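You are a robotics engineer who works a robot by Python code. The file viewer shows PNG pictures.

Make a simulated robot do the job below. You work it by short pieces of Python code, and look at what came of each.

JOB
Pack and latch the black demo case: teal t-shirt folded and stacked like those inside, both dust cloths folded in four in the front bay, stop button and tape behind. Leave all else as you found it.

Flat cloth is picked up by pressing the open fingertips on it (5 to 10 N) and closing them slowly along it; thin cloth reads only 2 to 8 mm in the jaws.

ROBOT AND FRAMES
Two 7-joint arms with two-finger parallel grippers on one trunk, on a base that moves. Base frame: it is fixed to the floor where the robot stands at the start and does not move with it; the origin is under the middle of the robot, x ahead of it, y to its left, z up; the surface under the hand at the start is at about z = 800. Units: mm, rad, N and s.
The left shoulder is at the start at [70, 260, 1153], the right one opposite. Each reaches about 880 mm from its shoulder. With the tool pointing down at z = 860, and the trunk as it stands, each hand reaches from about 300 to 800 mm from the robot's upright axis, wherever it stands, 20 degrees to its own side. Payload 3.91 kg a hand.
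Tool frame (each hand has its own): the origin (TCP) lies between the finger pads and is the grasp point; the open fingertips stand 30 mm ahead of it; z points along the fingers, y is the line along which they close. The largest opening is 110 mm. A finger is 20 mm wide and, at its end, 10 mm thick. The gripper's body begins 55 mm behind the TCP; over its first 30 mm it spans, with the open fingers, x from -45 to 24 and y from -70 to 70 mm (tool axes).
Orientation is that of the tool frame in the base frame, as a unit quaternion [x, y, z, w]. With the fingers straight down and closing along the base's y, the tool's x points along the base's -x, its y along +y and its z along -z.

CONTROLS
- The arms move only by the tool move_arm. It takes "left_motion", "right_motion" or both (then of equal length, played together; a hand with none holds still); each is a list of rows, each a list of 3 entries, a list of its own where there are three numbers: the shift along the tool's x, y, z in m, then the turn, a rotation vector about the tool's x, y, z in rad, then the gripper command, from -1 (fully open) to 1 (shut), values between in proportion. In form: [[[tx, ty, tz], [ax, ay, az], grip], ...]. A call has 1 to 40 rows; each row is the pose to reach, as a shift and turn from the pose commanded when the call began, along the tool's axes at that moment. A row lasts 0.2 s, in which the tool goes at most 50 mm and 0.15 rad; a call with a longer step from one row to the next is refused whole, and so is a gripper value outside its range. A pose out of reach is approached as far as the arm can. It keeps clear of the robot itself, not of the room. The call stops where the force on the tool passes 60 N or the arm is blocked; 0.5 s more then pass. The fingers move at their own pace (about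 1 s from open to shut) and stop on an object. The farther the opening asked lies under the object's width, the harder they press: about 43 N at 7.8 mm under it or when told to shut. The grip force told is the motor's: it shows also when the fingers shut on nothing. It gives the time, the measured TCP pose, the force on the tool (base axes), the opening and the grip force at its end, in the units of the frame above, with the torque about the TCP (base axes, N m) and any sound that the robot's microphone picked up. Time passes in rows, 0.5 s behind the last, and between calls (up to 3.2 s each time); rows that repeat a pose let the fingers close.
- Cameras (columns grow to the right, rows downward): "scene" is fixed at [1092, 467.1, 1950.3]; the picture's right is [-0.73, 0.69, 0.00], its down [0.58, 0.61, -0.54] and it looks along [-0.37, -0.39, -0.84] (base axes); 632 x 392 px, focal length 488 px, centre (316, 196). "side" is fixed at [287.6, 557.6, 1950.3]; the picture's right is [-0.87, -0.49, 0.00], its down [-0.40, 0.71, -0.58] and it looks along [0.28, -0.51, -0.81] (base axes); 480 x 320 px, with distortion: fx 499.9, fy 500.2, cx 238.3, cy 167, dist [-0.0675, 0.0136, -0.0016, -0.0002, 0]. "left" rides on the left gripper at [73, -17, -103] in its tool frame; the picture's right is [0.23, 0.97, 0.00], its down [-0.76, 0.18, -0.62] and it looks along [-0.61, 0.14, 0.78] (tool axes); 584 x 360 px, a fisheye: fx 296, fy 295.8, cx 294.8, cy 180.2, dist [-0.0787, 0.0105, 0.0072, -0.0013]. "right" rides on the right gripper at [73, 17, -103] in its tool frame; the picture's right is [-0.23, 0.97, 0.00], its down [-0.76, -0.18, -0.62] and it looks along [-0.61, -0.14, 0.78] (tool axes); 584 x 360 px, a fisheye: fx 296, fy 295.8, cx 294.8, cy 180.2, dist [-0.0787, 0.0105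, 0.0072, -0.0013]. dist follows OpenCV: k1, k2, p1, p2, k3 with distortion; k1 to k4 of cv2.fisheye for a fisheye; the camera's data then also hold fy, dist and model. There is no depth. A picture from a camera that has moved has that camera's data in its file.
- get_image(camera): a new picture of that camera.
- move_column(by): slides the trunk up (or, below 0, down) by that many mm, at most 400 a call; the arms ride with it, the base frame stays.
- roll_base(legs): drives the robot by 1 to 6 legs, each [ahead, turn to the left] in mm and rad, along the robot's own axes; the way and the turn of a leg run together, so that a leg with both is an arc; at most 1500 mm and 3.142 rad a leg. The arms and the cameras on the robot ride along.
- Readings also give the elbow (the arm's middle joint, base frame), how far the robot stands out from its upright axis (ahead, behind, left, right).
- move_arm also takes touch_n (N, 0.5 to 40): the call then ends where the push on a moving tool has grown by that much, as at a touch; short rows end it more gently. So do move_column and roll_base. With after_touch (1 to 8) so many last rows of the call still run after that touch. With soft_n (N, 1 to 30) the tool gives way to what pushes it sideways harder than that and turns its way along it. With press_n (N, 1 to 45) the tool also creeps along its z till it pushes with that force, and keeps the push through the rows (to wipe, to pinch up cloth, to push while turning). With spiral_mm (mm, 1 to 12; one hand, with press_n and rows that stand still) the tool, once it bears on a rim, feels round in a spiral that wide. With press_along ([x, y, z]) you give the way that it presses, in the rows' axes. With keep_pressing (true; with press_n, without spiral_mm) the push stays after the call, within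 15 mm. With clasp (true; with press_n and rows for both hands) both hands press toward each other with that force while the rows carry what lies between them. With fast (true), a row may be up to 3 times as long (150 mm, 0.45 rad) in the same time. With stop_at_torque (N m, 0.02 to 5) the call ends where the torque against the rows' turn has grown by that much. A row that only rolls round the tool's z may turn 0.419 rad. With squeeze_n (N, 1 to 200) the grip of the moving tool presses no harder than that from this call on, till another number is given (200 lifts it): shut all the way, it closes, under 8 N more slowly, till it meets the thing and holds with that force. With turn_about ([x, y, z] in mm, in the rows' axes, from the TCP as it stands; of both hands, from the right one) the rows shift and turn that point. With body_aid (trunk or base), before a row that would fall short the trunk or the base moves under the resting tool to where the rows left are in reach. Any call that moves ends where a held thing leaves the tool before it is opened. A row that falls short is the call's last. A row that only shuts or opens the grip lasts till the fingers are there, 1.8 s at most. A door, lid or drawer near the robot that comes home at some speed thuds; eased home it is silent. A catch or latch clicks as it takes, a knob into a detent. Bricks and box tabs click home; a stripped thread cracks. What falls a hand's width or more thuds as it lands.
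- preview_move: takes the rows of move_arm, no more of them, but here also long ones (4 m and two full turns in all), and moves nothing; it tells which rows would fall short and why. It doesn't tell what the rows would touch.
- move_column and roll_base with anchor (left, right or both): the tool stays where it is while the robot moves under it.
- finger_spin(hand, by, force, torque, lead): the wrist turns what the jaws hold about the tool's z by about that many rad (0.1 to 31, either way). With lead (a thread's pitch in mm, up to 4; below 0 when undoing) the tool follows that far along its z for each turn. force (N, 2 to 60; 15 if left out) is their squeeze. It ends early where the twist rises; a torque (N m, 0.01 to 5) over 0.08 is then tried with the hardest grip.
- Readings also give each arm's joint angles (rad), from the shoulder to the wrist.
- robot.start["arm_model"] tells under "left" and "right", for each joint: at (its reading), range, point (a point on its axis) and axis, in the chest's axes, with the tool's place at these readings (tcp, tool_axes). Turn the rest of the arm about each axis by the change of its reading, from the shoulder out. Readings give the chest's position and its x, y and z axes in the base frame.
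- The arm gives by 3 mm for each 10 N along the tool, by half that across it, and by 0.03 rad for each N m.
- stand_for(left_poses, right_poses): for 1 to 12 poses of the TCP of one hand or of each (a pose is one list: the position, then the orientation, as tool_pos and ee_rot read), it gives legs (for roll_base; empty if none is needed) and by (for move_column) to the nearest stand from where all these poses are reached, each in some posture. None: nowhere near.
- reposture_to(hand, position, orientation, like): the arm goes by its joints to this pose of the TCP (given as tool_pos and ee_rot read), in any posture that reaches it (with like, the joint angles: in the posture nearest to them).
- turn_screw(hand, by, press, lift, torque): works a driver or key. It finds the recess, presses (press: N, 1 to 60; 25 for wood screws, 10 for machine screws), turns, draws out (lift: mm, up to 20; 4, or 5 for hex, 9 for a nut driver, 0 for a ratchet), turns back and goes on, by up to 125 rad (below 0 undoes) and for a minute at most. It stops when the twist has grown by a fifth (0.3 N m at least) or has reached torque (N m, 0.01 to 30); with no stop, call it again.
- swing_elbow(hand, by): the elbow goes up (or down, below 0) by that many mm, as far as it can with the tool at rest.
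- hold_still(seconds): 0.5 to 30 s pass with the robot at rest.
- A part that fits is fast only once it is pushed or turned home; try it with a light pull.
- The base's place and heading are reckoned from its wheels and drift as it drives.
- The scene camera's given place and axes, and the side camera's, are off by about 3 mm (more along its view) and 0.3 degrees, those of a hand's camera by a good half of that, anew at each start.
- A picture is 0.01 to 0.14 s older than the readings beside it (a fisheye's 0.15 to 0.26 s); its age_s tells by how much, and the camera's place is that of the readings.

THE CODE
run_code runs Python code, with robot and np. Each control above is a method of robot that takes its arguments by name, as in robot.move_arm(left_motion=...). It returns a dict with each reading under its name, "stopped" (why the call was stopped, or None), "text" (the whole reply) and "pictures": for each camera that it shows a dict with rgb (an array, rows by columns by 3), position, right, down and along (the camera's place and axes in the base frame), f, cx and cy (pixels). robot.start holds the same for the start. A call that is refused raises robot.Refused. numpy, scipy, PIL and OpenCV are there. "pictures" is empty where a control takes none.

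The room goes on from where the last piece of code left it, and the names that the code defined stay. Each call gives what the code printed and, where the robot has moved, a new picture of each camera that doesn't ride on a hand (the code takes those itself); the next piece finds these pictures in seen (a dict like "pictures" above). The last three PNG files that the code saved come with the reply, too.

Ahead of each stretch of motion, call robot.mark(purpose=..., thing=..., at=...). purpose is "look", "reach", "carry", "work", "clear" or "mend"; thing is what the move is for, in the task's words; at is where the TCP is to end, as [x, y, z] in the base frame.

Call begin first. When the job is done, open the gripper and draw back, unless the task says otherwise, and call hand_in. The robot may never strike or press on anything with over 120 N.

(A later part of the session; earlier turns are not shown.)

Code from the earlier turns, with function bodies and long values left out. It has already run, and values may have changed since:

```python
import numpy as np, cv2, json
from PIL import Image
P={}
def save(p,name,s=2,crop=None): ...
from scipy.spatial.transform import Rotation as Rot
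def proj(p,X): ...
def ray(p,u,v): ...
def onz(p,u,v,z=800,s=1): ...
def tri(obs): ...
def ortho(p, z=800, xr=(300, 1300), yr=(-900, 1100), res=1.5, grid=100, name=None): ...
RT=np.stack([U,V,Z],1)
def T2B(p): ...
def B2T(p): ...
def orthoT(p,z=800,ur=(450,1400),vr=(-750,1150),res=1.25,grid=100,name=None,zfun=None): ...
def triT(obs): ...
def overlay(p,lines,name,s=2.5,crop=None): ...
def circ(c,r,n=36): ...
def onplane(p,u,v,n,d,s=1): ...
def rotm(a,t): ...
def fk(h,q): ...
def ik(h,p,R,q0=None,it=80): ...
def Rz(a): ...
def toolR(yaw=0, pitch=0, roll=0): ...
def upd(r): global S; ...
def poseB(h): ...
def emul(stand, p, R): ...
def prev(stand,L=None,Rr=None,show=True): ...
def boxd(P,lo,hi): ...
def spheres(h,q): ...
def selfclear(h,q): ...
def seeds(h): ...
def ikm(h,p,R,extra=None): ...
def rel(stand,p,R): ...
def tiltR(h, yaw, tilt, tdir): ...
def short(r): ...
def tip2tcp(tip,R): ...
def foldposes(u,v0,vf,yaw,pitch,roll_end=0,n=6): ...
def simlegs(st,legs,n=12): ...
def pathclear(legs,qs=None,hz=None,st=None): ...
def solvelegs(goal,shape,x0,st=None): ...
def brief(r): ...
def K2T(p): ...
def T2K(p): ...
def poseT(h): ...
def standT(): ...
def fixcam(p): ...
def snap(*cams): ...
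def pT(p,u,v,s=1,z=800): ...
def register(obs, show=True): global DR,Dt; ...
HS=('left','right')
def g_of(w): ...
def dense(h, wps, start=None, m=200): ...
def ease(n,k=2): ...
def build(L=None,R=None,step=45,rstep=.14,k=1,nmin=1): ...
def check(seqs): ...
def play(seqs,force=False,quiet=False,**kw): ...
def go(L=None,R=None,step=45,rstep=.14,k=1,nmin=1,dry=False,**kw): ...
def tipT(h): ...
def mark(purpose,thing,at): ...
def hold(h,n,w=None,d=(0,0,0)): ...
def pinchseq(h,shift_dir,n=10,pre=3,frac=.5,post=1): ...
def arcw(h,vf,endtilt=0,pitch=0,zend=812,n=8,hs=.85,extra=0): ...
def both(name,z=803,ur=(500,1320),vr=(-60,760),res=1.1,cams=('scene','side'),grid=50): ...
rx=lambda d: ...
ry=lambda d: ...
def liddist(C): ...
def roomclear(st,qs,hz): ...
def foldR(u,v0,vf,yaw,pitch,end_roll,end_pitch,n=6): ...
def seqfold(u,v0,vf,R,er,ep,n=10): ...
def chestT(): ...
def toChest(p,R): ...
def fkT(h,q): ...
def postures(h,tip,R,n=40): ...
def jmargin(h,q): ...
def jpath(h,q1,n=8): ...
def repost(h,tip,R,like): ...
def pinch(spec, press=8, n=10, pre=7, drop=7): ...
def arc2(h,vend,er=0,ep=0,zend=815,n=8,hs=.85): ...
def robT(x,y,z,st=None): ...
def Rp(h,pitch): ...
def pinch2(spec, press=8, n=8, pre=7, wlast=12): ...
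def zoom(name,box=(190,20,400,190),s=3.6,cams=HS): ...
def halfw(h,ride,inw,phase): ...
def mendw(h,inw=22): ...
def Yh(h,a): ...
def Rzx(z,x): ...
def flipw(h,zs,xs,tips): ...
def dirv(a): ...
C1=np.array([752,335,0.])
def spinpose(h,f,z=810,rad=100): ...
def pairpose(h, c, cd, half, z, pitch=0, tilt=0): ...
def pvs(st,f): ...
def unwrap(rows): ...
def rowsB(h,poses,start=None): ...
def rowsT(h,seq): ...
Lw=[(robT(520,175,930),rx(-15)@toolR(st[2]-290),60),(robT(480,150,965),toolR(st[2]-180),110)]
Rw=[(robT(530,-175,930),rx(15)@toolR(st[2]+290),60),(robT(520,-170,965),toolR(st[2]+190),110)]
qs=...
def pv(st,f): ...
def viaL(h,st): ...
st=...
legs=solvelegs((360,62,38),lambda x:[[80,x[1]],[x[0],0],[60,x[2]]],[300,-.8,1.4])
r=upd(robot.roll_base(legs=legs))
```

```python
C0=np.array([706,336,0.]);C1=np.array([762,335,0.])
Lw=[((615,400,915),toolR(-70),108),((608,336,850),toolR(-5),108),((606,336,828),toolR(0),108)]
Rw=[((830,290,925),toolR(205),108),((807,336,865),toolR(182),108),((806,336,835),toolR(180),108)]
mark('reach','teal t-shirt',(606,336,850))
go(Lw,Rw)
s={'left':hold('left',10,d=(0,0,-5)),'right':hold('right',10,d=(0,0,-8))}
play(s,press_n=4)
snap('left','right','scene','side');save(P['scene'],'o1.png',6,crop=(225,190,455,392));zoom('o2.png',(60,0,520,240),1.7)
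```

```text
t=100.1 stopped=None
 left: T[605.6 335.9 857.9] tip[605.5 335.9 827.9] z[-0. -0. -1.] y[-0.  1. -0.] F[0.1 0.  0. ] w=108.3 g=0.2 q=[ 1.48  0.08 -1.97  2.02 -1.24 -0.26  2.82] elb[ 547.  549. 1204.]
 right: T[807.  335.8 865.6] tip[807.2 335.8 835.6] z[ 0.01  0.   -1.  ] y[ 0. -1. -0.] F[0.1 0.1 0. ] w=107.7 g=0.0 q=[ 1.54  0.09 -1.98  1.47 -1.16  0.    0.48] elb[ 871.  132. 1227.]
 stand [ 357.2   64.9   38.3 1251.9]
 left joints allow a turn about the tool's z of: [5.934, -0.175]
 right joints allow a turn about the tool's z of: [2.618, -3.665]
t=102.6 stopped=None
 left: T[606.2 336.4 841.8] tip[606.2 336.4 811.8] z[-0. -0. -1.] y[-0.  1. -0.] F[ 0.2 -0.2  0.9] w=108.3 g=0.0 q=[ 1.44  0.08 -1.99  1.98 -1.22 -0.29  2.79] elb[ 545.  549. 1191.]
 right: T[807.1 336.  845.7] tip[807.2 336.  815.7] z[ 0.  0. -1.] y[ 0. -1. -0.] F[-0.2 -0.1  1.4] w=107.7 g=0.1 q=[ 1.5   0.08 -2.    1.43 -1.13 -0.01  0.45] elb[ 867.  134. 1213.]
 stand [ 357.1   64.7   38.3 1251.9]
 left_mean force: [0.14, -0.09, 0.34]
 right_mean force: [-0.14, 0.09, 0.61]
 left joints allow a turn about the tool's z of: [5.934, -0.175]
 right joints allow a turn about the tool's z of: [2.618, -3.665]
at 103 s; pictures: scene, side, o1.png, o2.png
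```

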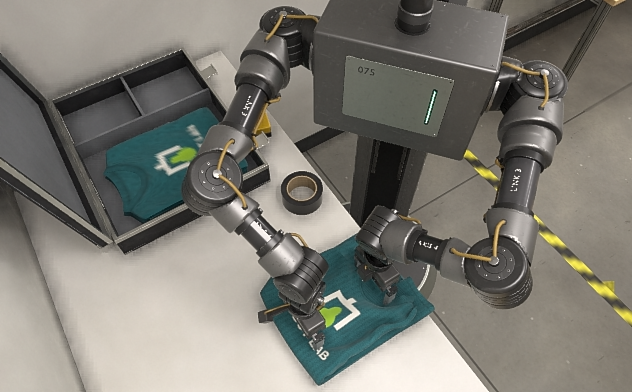

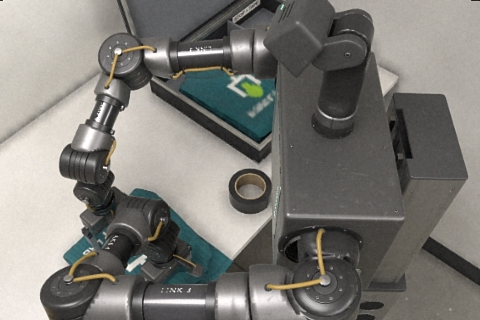

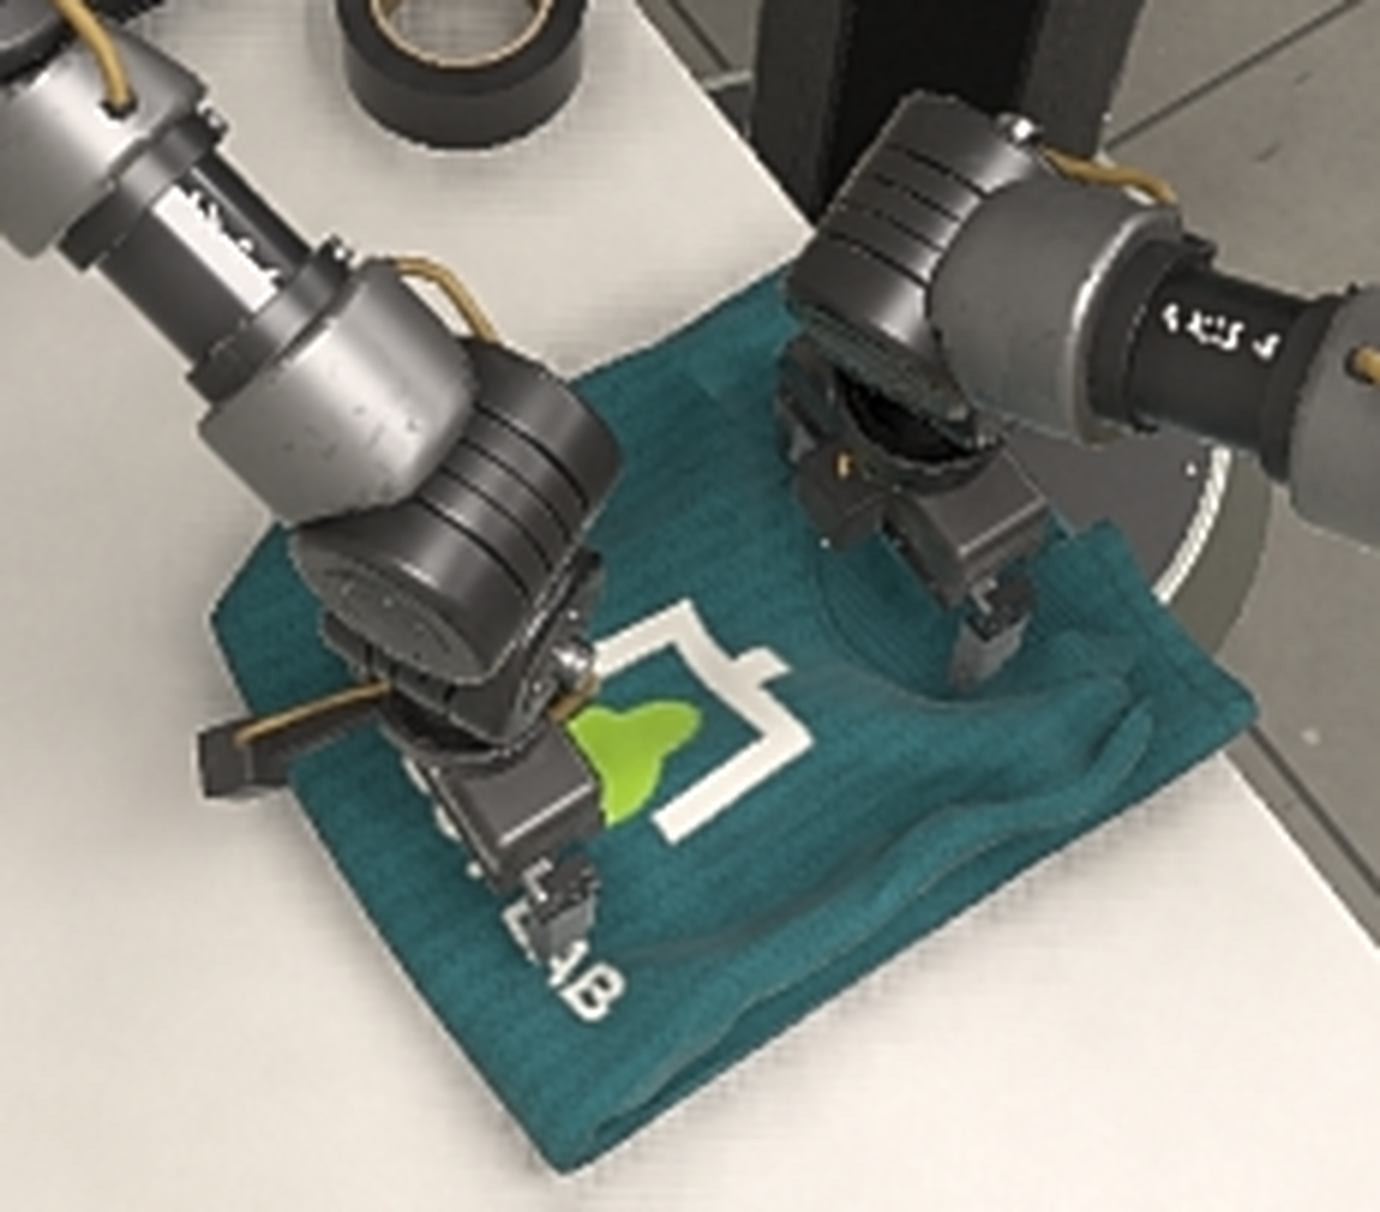

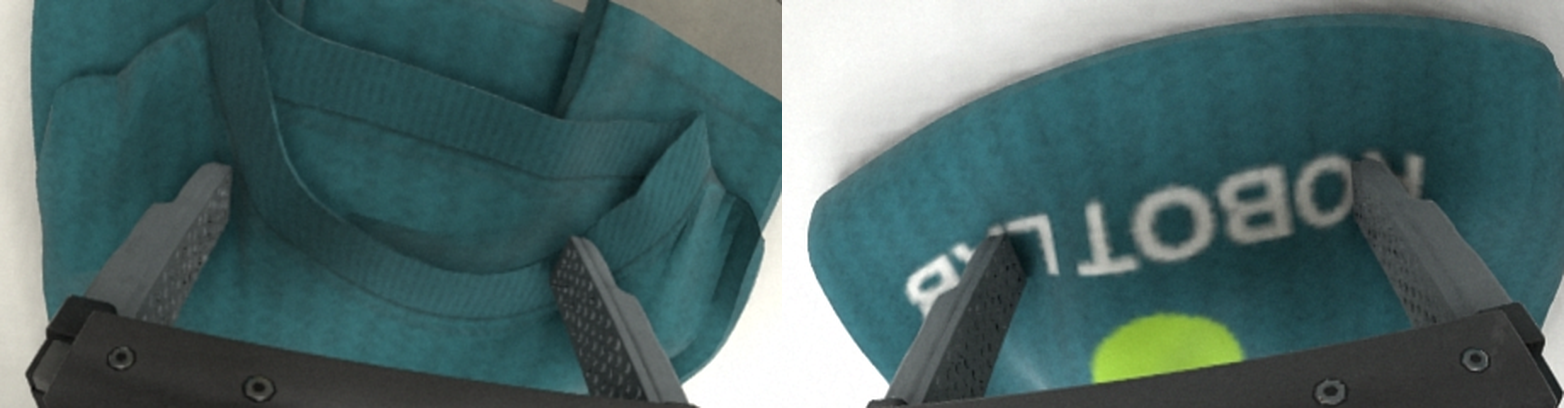

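```python
def spinseq(f0,f1,n,pre=0,dz=0):
    s={}
    for h in HS:
        t=tipT(h);p0,R0_=spinpose(h,f0);off=t-p0;off[2]=0
        fs=[f0]*pre+list(f0+(f1-f0)*ease(n,1))
        s[h]=[]
        for f in fs:
            p,R=spinpose(h,f,t[2]+dz);s[h].append((tip2tcp(p+off,R),R,108))
    return s
mark('work','teal t-shirt',(762,335,838))
play(spinseq(0,.35,9,pre=6,dz=-2),press_n=4.5)
snap('left','right','scene','side');save(P['scene'],'o1.png',5,crop=(195,170,455,392));zoom('o2.png',(60,0,520,240),1.7)
```

```text
t=106.2 stopped=None
 left: T[672.3 398.8 837.5] tip[672.3 398.7 807.5] z[-0. -0. -1.] y[ 0.64  0.76 -0.  ] F[-1.6 -0.1  4.6] w=108.3 g=0.0 q=[ 1.5   0.11 -2.04  1.7  -1.1  -0.12  1.77] elb[ 538.  561. 1211.]
 right: T[825.7 270.7 842. ] tip[825.6 270.9 812. ] z[-0.  0. -1.] y[-0.64 -0.76 -0.  ] F[-0.1  1.4  4.2] w=107.7 g=0.1 q=[ 1.43  0.29 -1.88  1.62 -1.22 -0.15  1.12] elb[ 905.   67. 1190.]
 stand [ 356.5   64.1   38.3 1252. ]
 left joints allow a turn about the tool's z of: [4.887, -1.222]
 right joints allow a turn about the tool's z of: [1.92, -4.363]
at 106 s; pictures: scene, side, o1.png, o2.png
```

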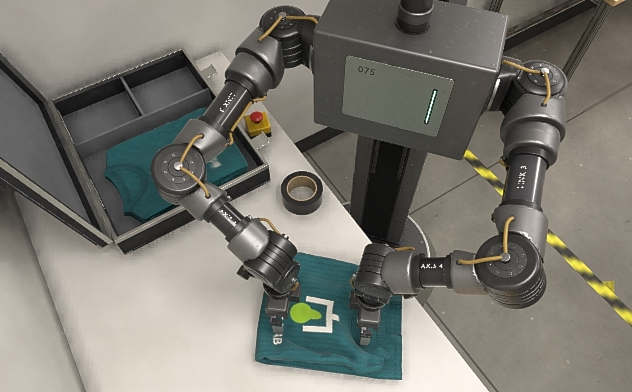

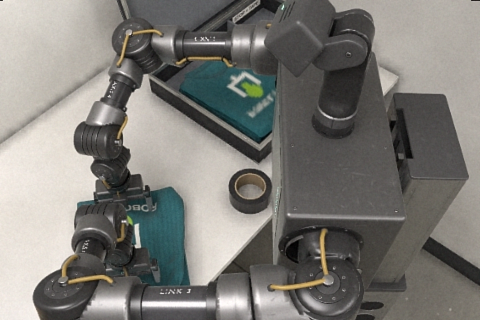

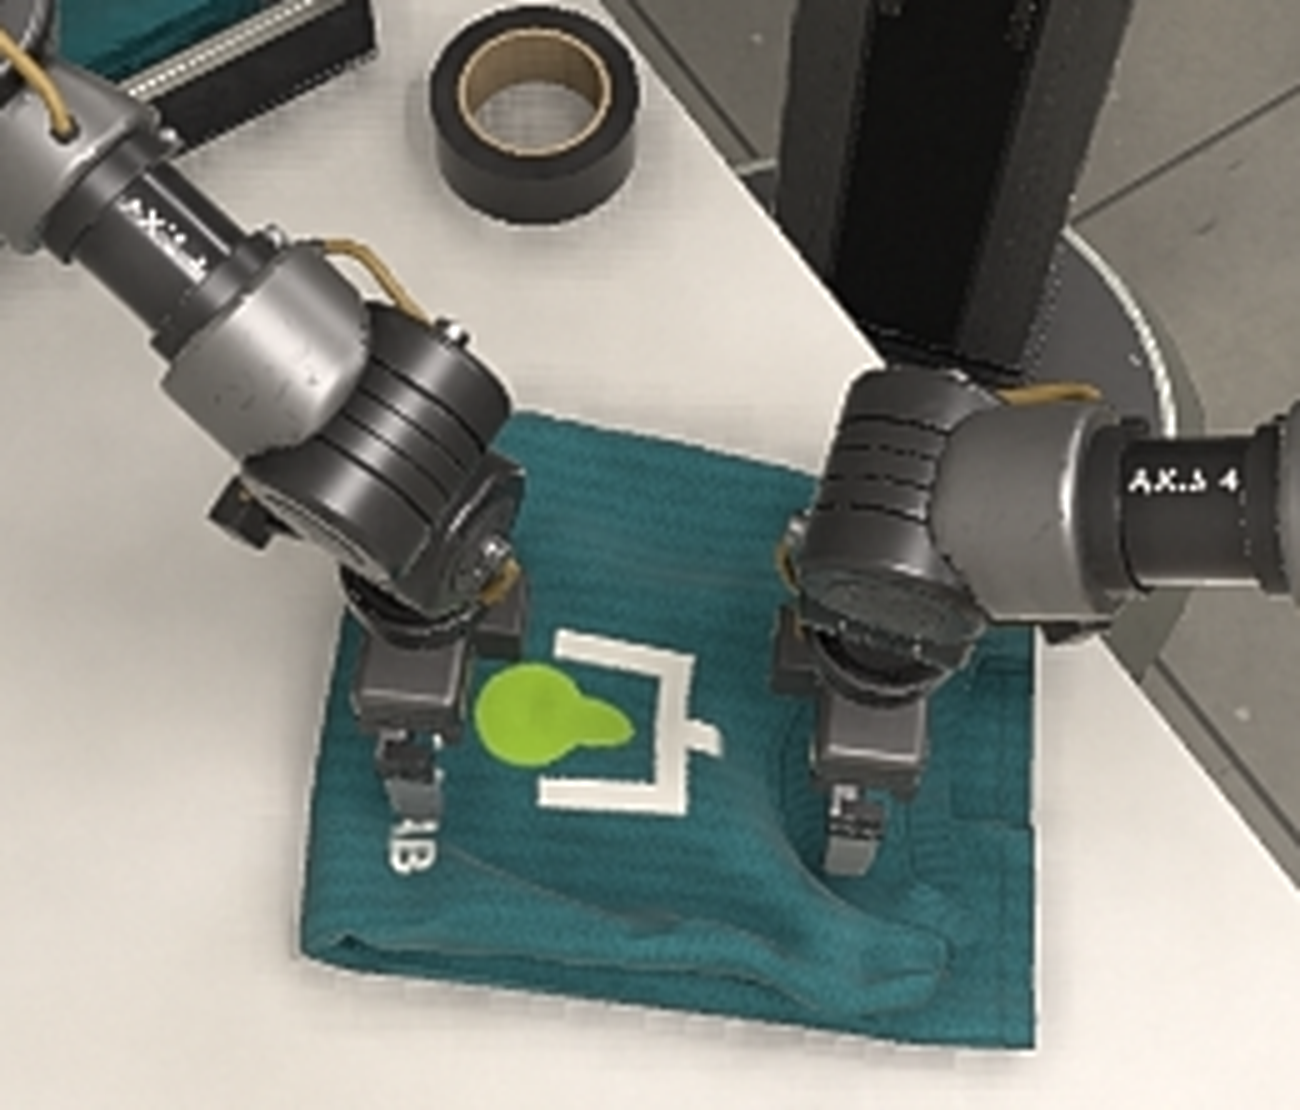

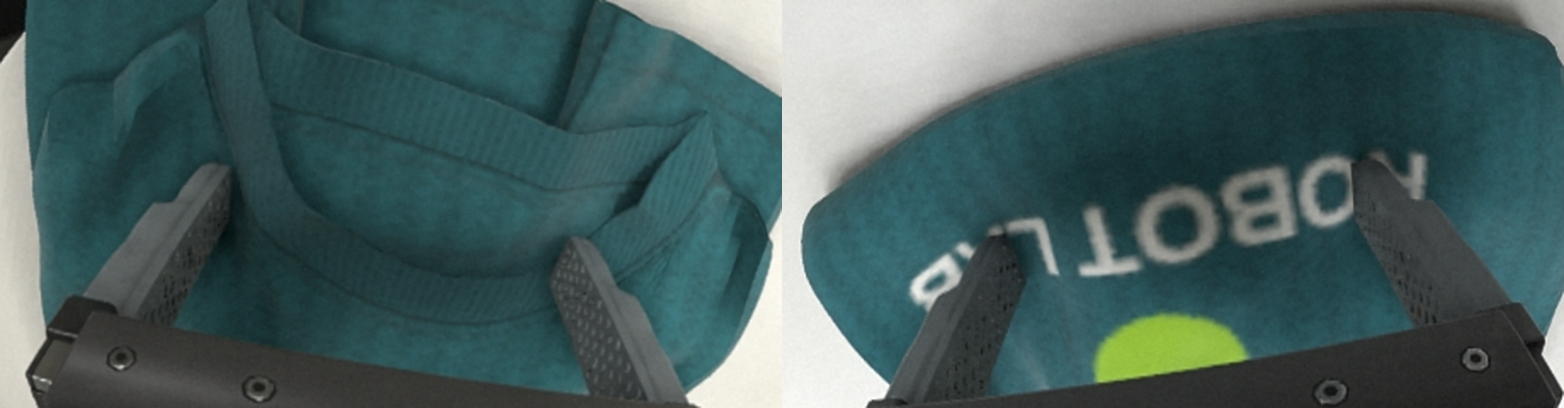

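```python
play(spinseq(.35,1,14,pre=1,dz=0),press_n=4.5)
snap('left','right','scene','side');save(P['scene'],'o1.png',5,crop=(195,170,455,392));zoom('o2.png',(20,0,560,240),1.45)
both('o3.png',z=808,ur=(500,1050),vr=(50,650),res=.8,cams=('scene','left'))
```

```text
t=109.7 stopped=None
 left: T[804.  425.8 837.5] tip[804.1 425.7 807.5] z[ 0. -0. -1.] y[ 0.91 -0.42  0.  ] F[-1.5  0.7  4.8] w=108.3 g=0.0 q=[ 1.56 -0.2  -2.33  1.04 -0.88  0.34  0.26] elb[ 598.  465. 1228.]
 right: T[721.4 244.5 841.8] tip[721.3 244.4 811.8] z[-0. -0. -1.] y[-0.91  0.42  0.  ] F[ 1.  -0.4  4.7] w=107.7 g=0.0 q=[ 1.29  0.22 -1.74  1.9  -1.44 -0.33  2.79] elb[ 882.   85. 1143.]
 stand [ 356.5   64.2   38.3 1252. ]
 left joints allow a turn about the tool's z of: [3.316, -3.316]
 right joints allow a turn about the tool's z of: [0.175, -5.934]
at 110 s; pictures: scene, side, o1.png, o2.png, o3.png
```

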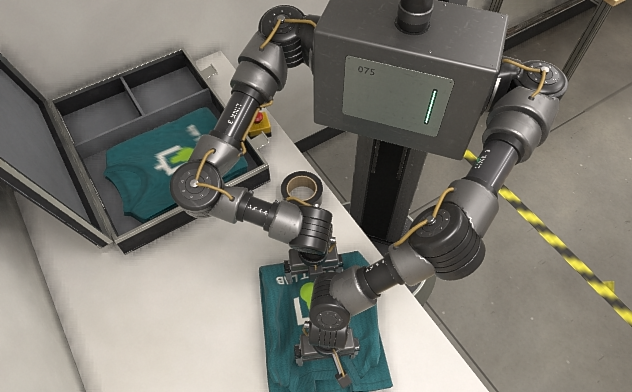

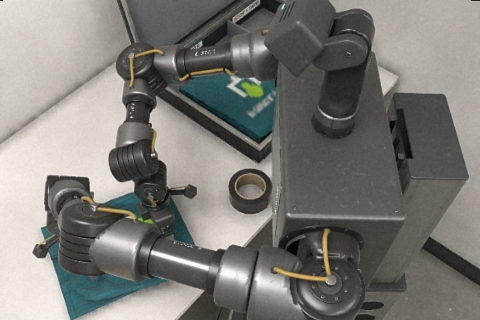

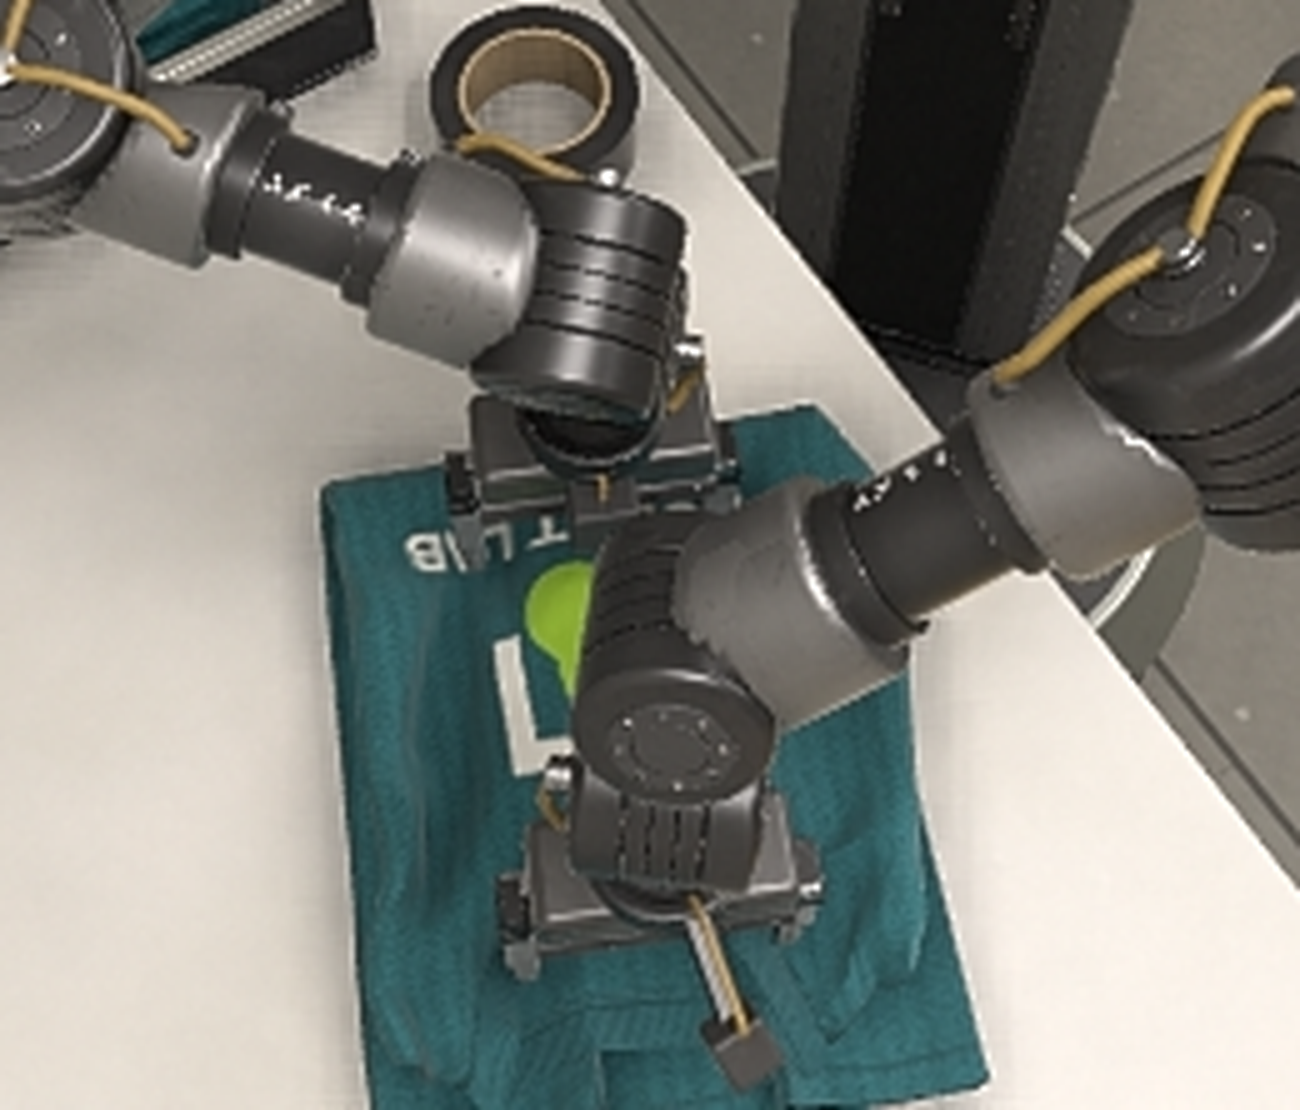

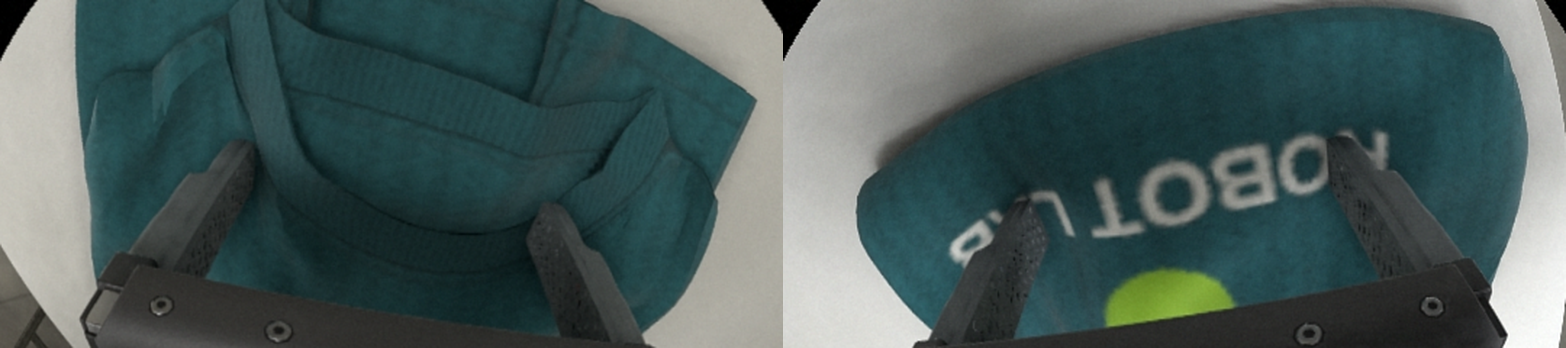

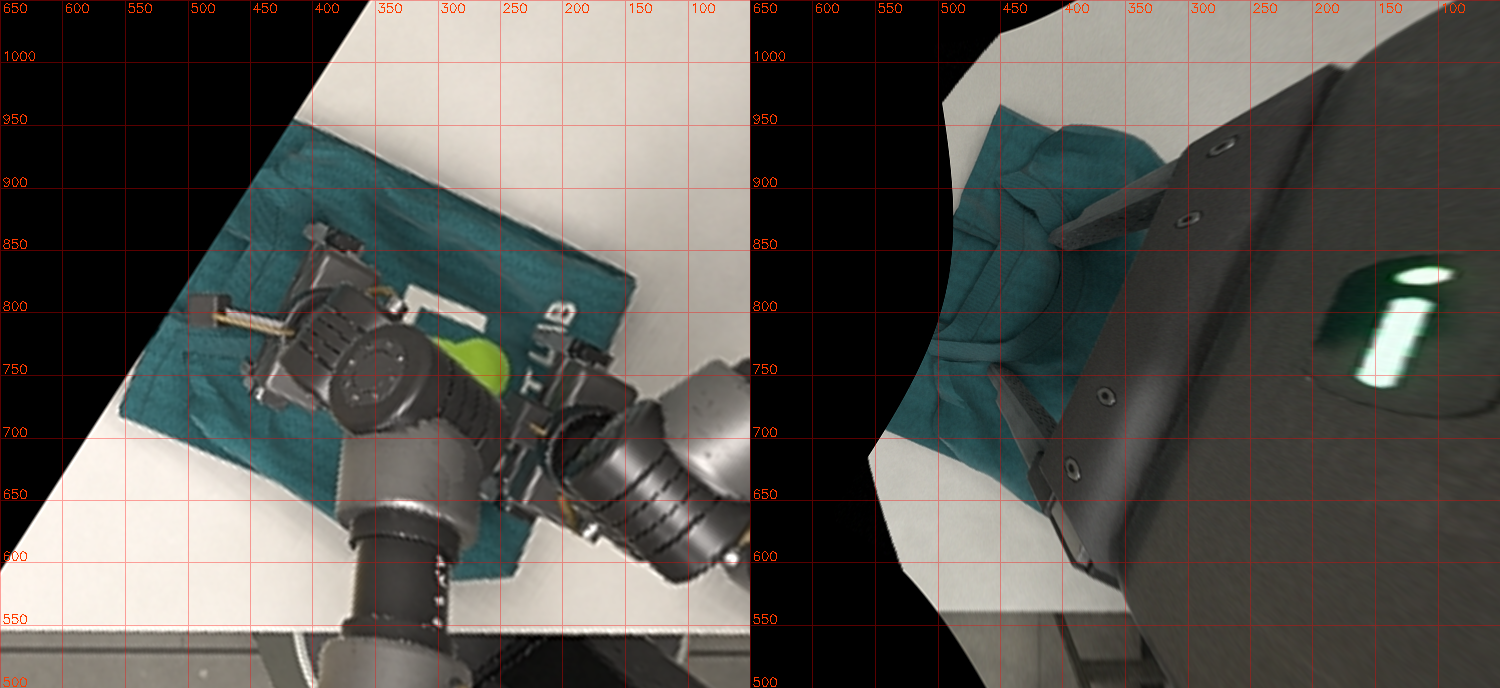

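```python
O=np.array([804,426,0.]);A_=dirv(65);B_=dirv(155)
def SF(a,b,z): return O+a*A_+b*B_+[0,0,z]
def orthoF(p,O,ang,ar,br,z=805,res=.5,grid=20):
    a_=dirv(ang);b_=dirv(ang+90)
    xs=np.arange(ar[1],ar[0],-res);ys=np.arange(br[1],br[0],-res);Xg,Yg=np.meshgrid(xs,ys,indexing='ij')
    W=(np.array([O[0],O[1],z])+Xg[...,None]*a_+Yg[...,None]*b_)@RT.T
    uv=proj(p,W).astype(np.float32);im=cv2.remap(np.ascontiguousarray(p['rgb']).astype(np.uint8),uv[...,0],uv[...,1],cv2.INTER_CUBIC);ov=im.copy()
    XS=range(int(np.ceil(ar[0]/grid)*grid),int(ar[1])+1,grid);YS=range(int(np.ceil(br[0]/grid)*grid),int(br[1])+1,grid)
    for x in XS:r=int(round((ar[1]-x)/res));cv2.line(ov,(0,r),(im.shape[1],r),(255,0,0),1)
    for y in YS:c=int(round((br[1]-y)/res));cv2.line(ov,(c,0),(c,im.shape[0]),(255,0,0),1)
    im=cv2.addWeighted(ov,.3,im,.7,0)
    for x in XS:r=int(round((ar[1]-x)/res));cv2.putText(im,str(x),(2,r-2),0,.4,(255,60,0),1)
    for y in YS:c=int(round((br[1]-y)/res));cv2.putText(im,str(y),(c+2,12),0,.4,(255,60,0),1)
    return im
RL=pairpose('left',(0,0),65,0,0,0,7)[1];RR=pairpose('right',(0,0),65,0,0,0,7)[1]
Lw=[(SF(0,2,850),None,100),(SF(6,75,872),RL,60),(SF(10,114,842),RL,50)]
Rw=[(SF(-198,-3,855),None,100),(SF(-80,-100,880),RR,60),(SF(10,-114,848),RR,54)]
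mark('reach','teal t-shirt',SF(10,0,870))
go(Lw,Rw,step=40)
snap('left','right','scene','side');save(P['scene'],'o1.png',5,crop=(195,190,455,392));zoom('o2.png',(20,0,560,240),1.45)
Image.fromarray(np.hstack([orthoF(P['left'],O,65,(-100,110),(-30,220),res=.36),orthoF(P['right'],O,65,(-100,110),(-220,30),res=.36)])).save('o3.png')
```

```text
t=112.6 stopped=None
 left: T[702.4 484.1 870.4] tip[705.6 482.7 840.6] z[ 0.11 -0.05 -0.99] y[ 0.9  -0.42  0.12] F[ 0.1 -0.2  0. ] w=51.3 g=0.0 q=[ 1.64  0.25 -2.17  1.64 -0.88  0.    0.27] elb[ 504.  600. 1262.]
 right: T[914.2 385.4 875.6] tip[910.8 386.7 845.8] z[-0.11  0.04 -0.99] y[-0.9   0.42  0.12] F[ 0.  -0.2  0.1] w=55.4 g=0.0 q=[ 1.51 -0.02 -2.06  0.77 -1.13  0.41  1.98] elb[ 845.  162. 1215.]
 stand [ 357.4   64.7   38.3 1252.1]
 left joints allow a turn about the tool's z of: [3.316, -2.967]
 right joints allow a turn about the tool's z of: [1.396, -5.411]
at 113 s; pictures: scene, side, o1.png, o2.png, o3.png
```

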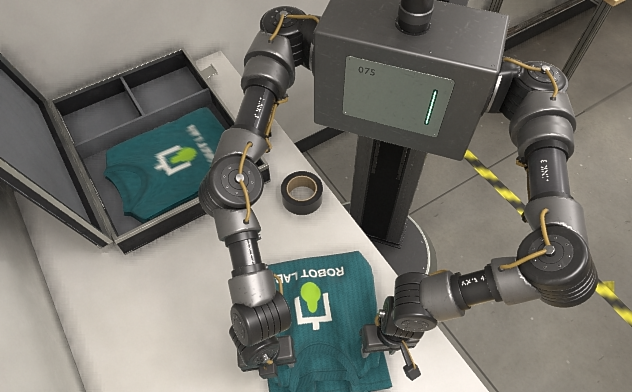

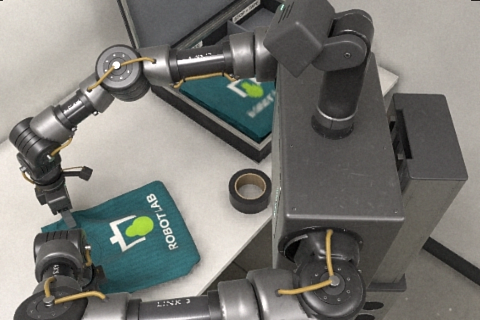

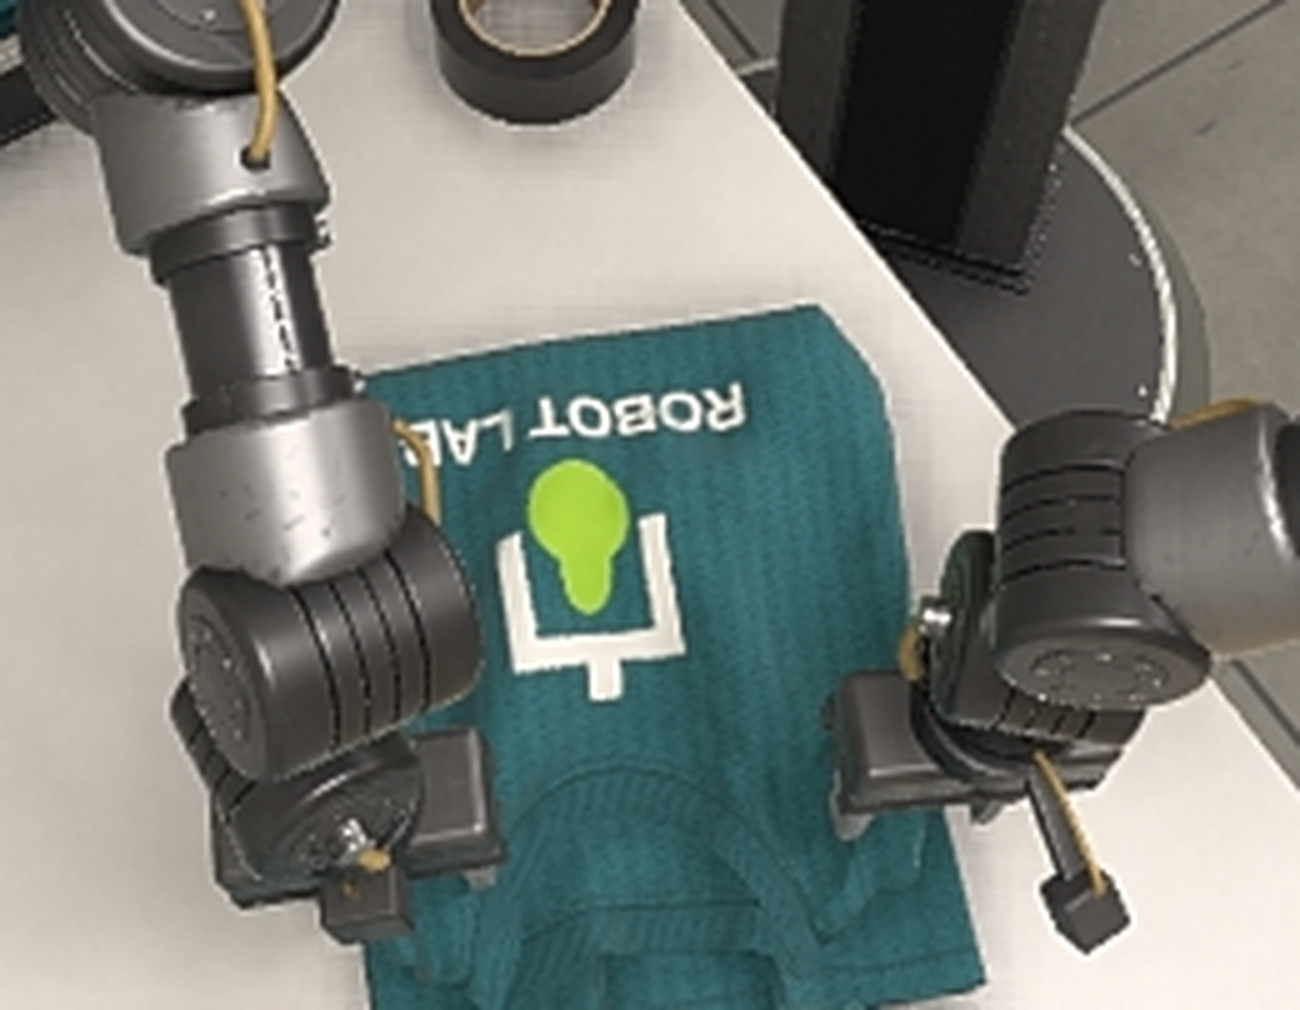

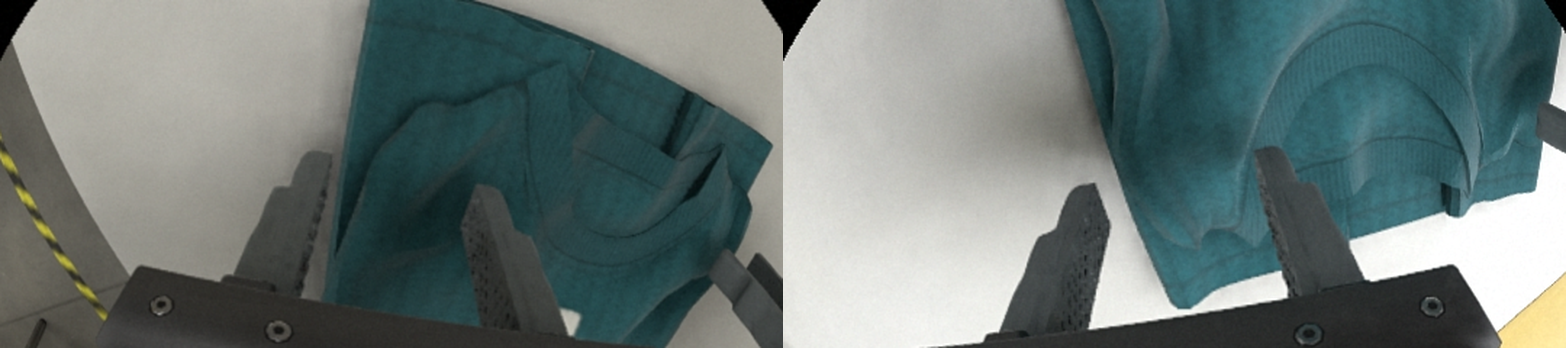

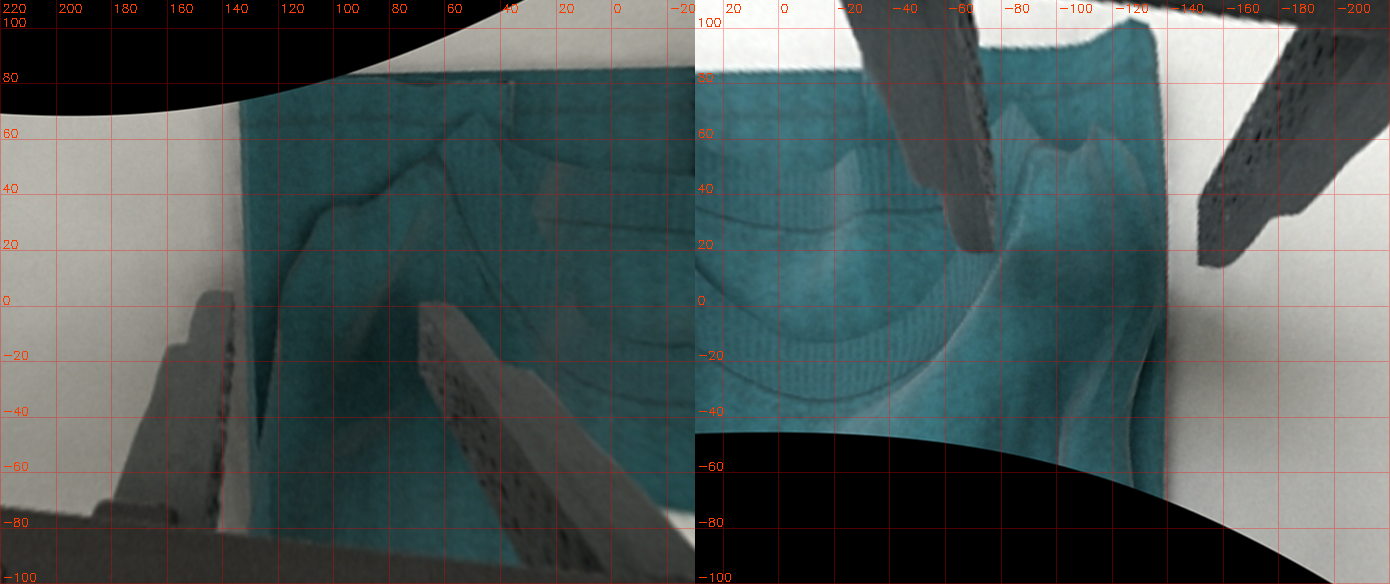

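```python
mark('work','teal t-shirt',SF(15,0,836))
go([(SF(15,109,818),RL,52)],[(SF(14,-117,820),RR,54)],step=15,quiet=True)
pinch2({'left':(SF(15,109,809),RL,52,-B_,.42),'right':(SF(14,-117,809),RR,54,B_,.42)},n=8,pre=6,wlast=18,press=8)
snap('left','right','scene','side');save(P['scene'],'o1.png',5,crop=(195,190,455,392));zoom('o2.png',(120,0,470,220),2.2)
```

```text
t=117.5 stopped=None
 left: T[726.8 477.8 834.9] tip[730.2 476.2 805.1] z[ 0.11 -0.05 -0.99] y[ 0.9  -0.42  0.13] F[-0.7  1.1  8. ] w=8.9 g=43.2 q=[ 1.56  0.18 -2.17  1.47 -0.85  0.02  0.21] elb[ 523.  580. 1229.]
 right: T[900.3 396.  836.2] tip[897.  397.6 806.4] z[-0.11  0.05 -0.99] y[-0.9   0.42  0.12] F[ 1.2 -1.1  7.4] w=6.8 g=33.8 q=[ 1.42 -0.09 -2.09  0.64 -1.09  0.42  1.96] elb[ 822.  179. 1182.]
 stand [ 355.8   64.    38.3 1252.1]
 left joints allow a turn about the tool's z of: [3.316, -3.142]
 right joints allow a turn about the tool's z of: [1.396, -5.411]
at 120 s; pictures: scene, side, o1.png, o2.png
```

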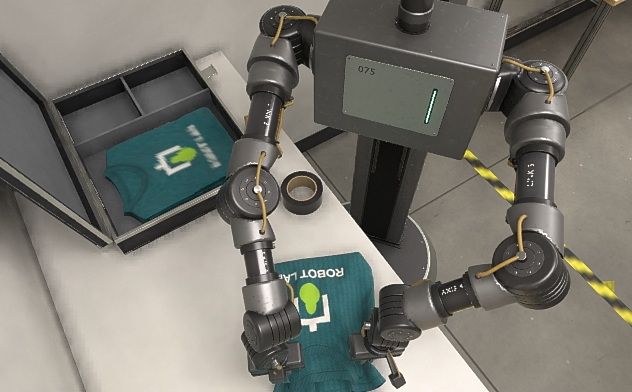

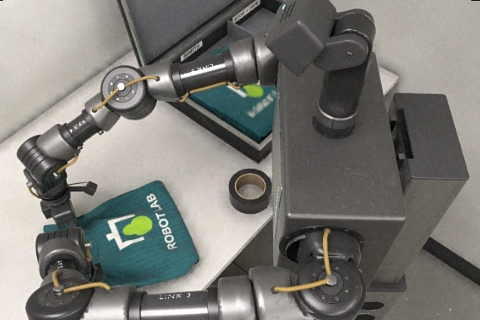

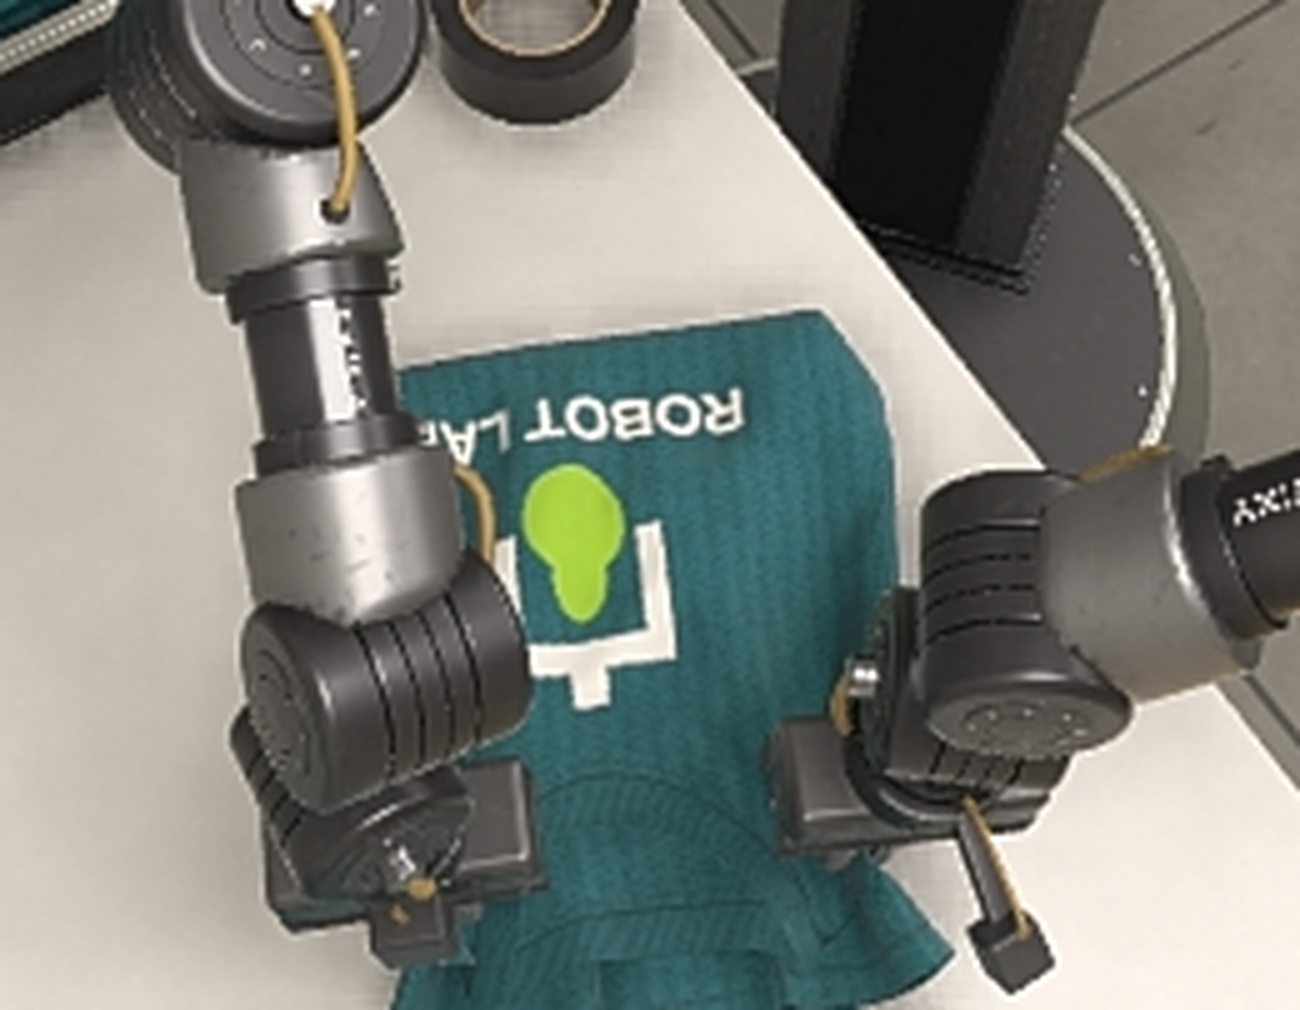

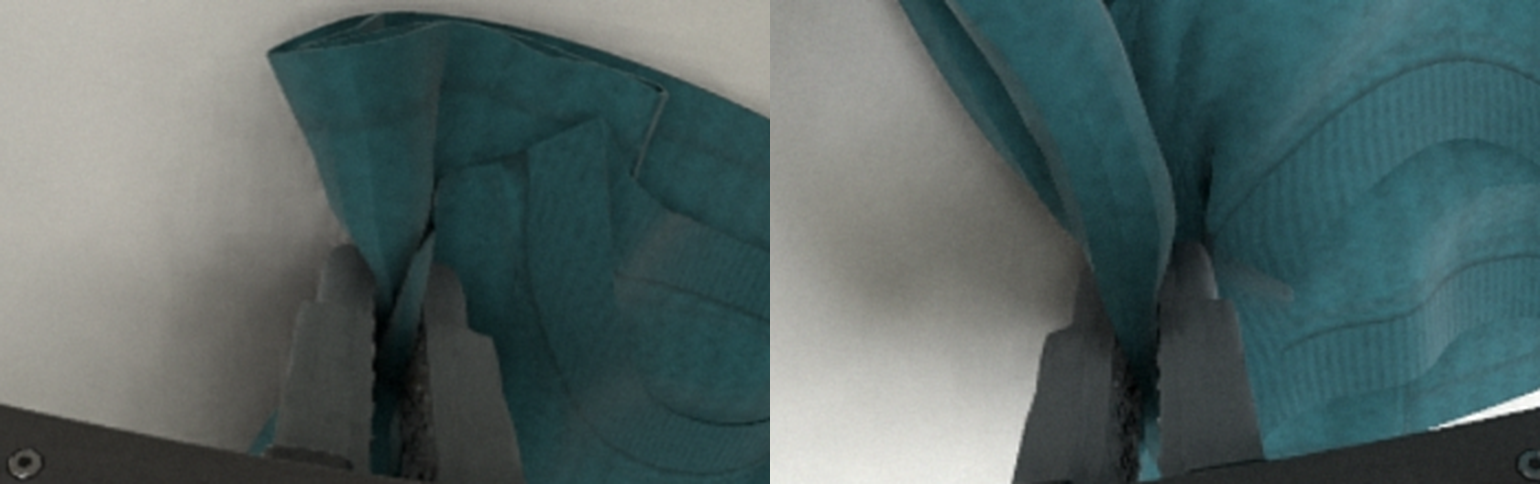

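```python
HALF=93
pc=(tipT('left')+tipT('right'))/2;print(pc,np.linalg.norm(tipT('left')-tipT('right')))
def pw(h,pts): return [(*pairpose(h,c,cd,HALF,z,p,7),0) for c,cd,z,p in pts]
pts=[(pc-10*A_,65,850,0),(pc-45*A_,65,930,3),(pc-90*A_,63,1030,8)]
mark('carry','teal t-shirt',(865,-265,880))
go(pw('left',pts),pw('right',pts),step=28)
snap('left','right','scene','side');save(P['scene'],'o1.png',5,crop=(195,190,455,392));zoom('o2.png',(20,0,560,260),1.45);save(P['side'],'o3.png',5,crop=(0,120,260,320))
```

```text
[813.63728222 436.90901772 805.78177266] 184.38595269186436
t=123.7 stopped=None
 left: T[ 689.2  395.8 1055.7] tip[ 694.3  398.  1026.2] z[ 0.17  0.07 -0.98] y[ 0.88 -0.46  0.12] F[ 0.  -0.2 -0.9] w=8.6 g=43.1 q=[ 2.01  0.15 -1.92  2.02 -1.14  0.09  0.71] elb[ 507.  552. 1403.]
 right: T[ 860.   308.4 1055.1] tip[ 858.5  313.7 1025.6] z[-0.05  0.18 -0.98] y[-0.89  0.43  0.12] F[-0.5 -0.2 -1. ] w=6.5 g=33.7 q=[ 1.87  0.39 -1.82  1.74 -1.2   0.21  2.51] elb[ 912.   29. 1350.]
 stand [ 357.6   65.1   38.3 1251.9]
 left joints allow a turn about the tool's z of: [3.84, -2.269]
 right joints allow a turn about the tool's z of: [0.524, -5.76]
at 125 s; pictures: scene, side, o1.png, o2.png, o3.png
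```

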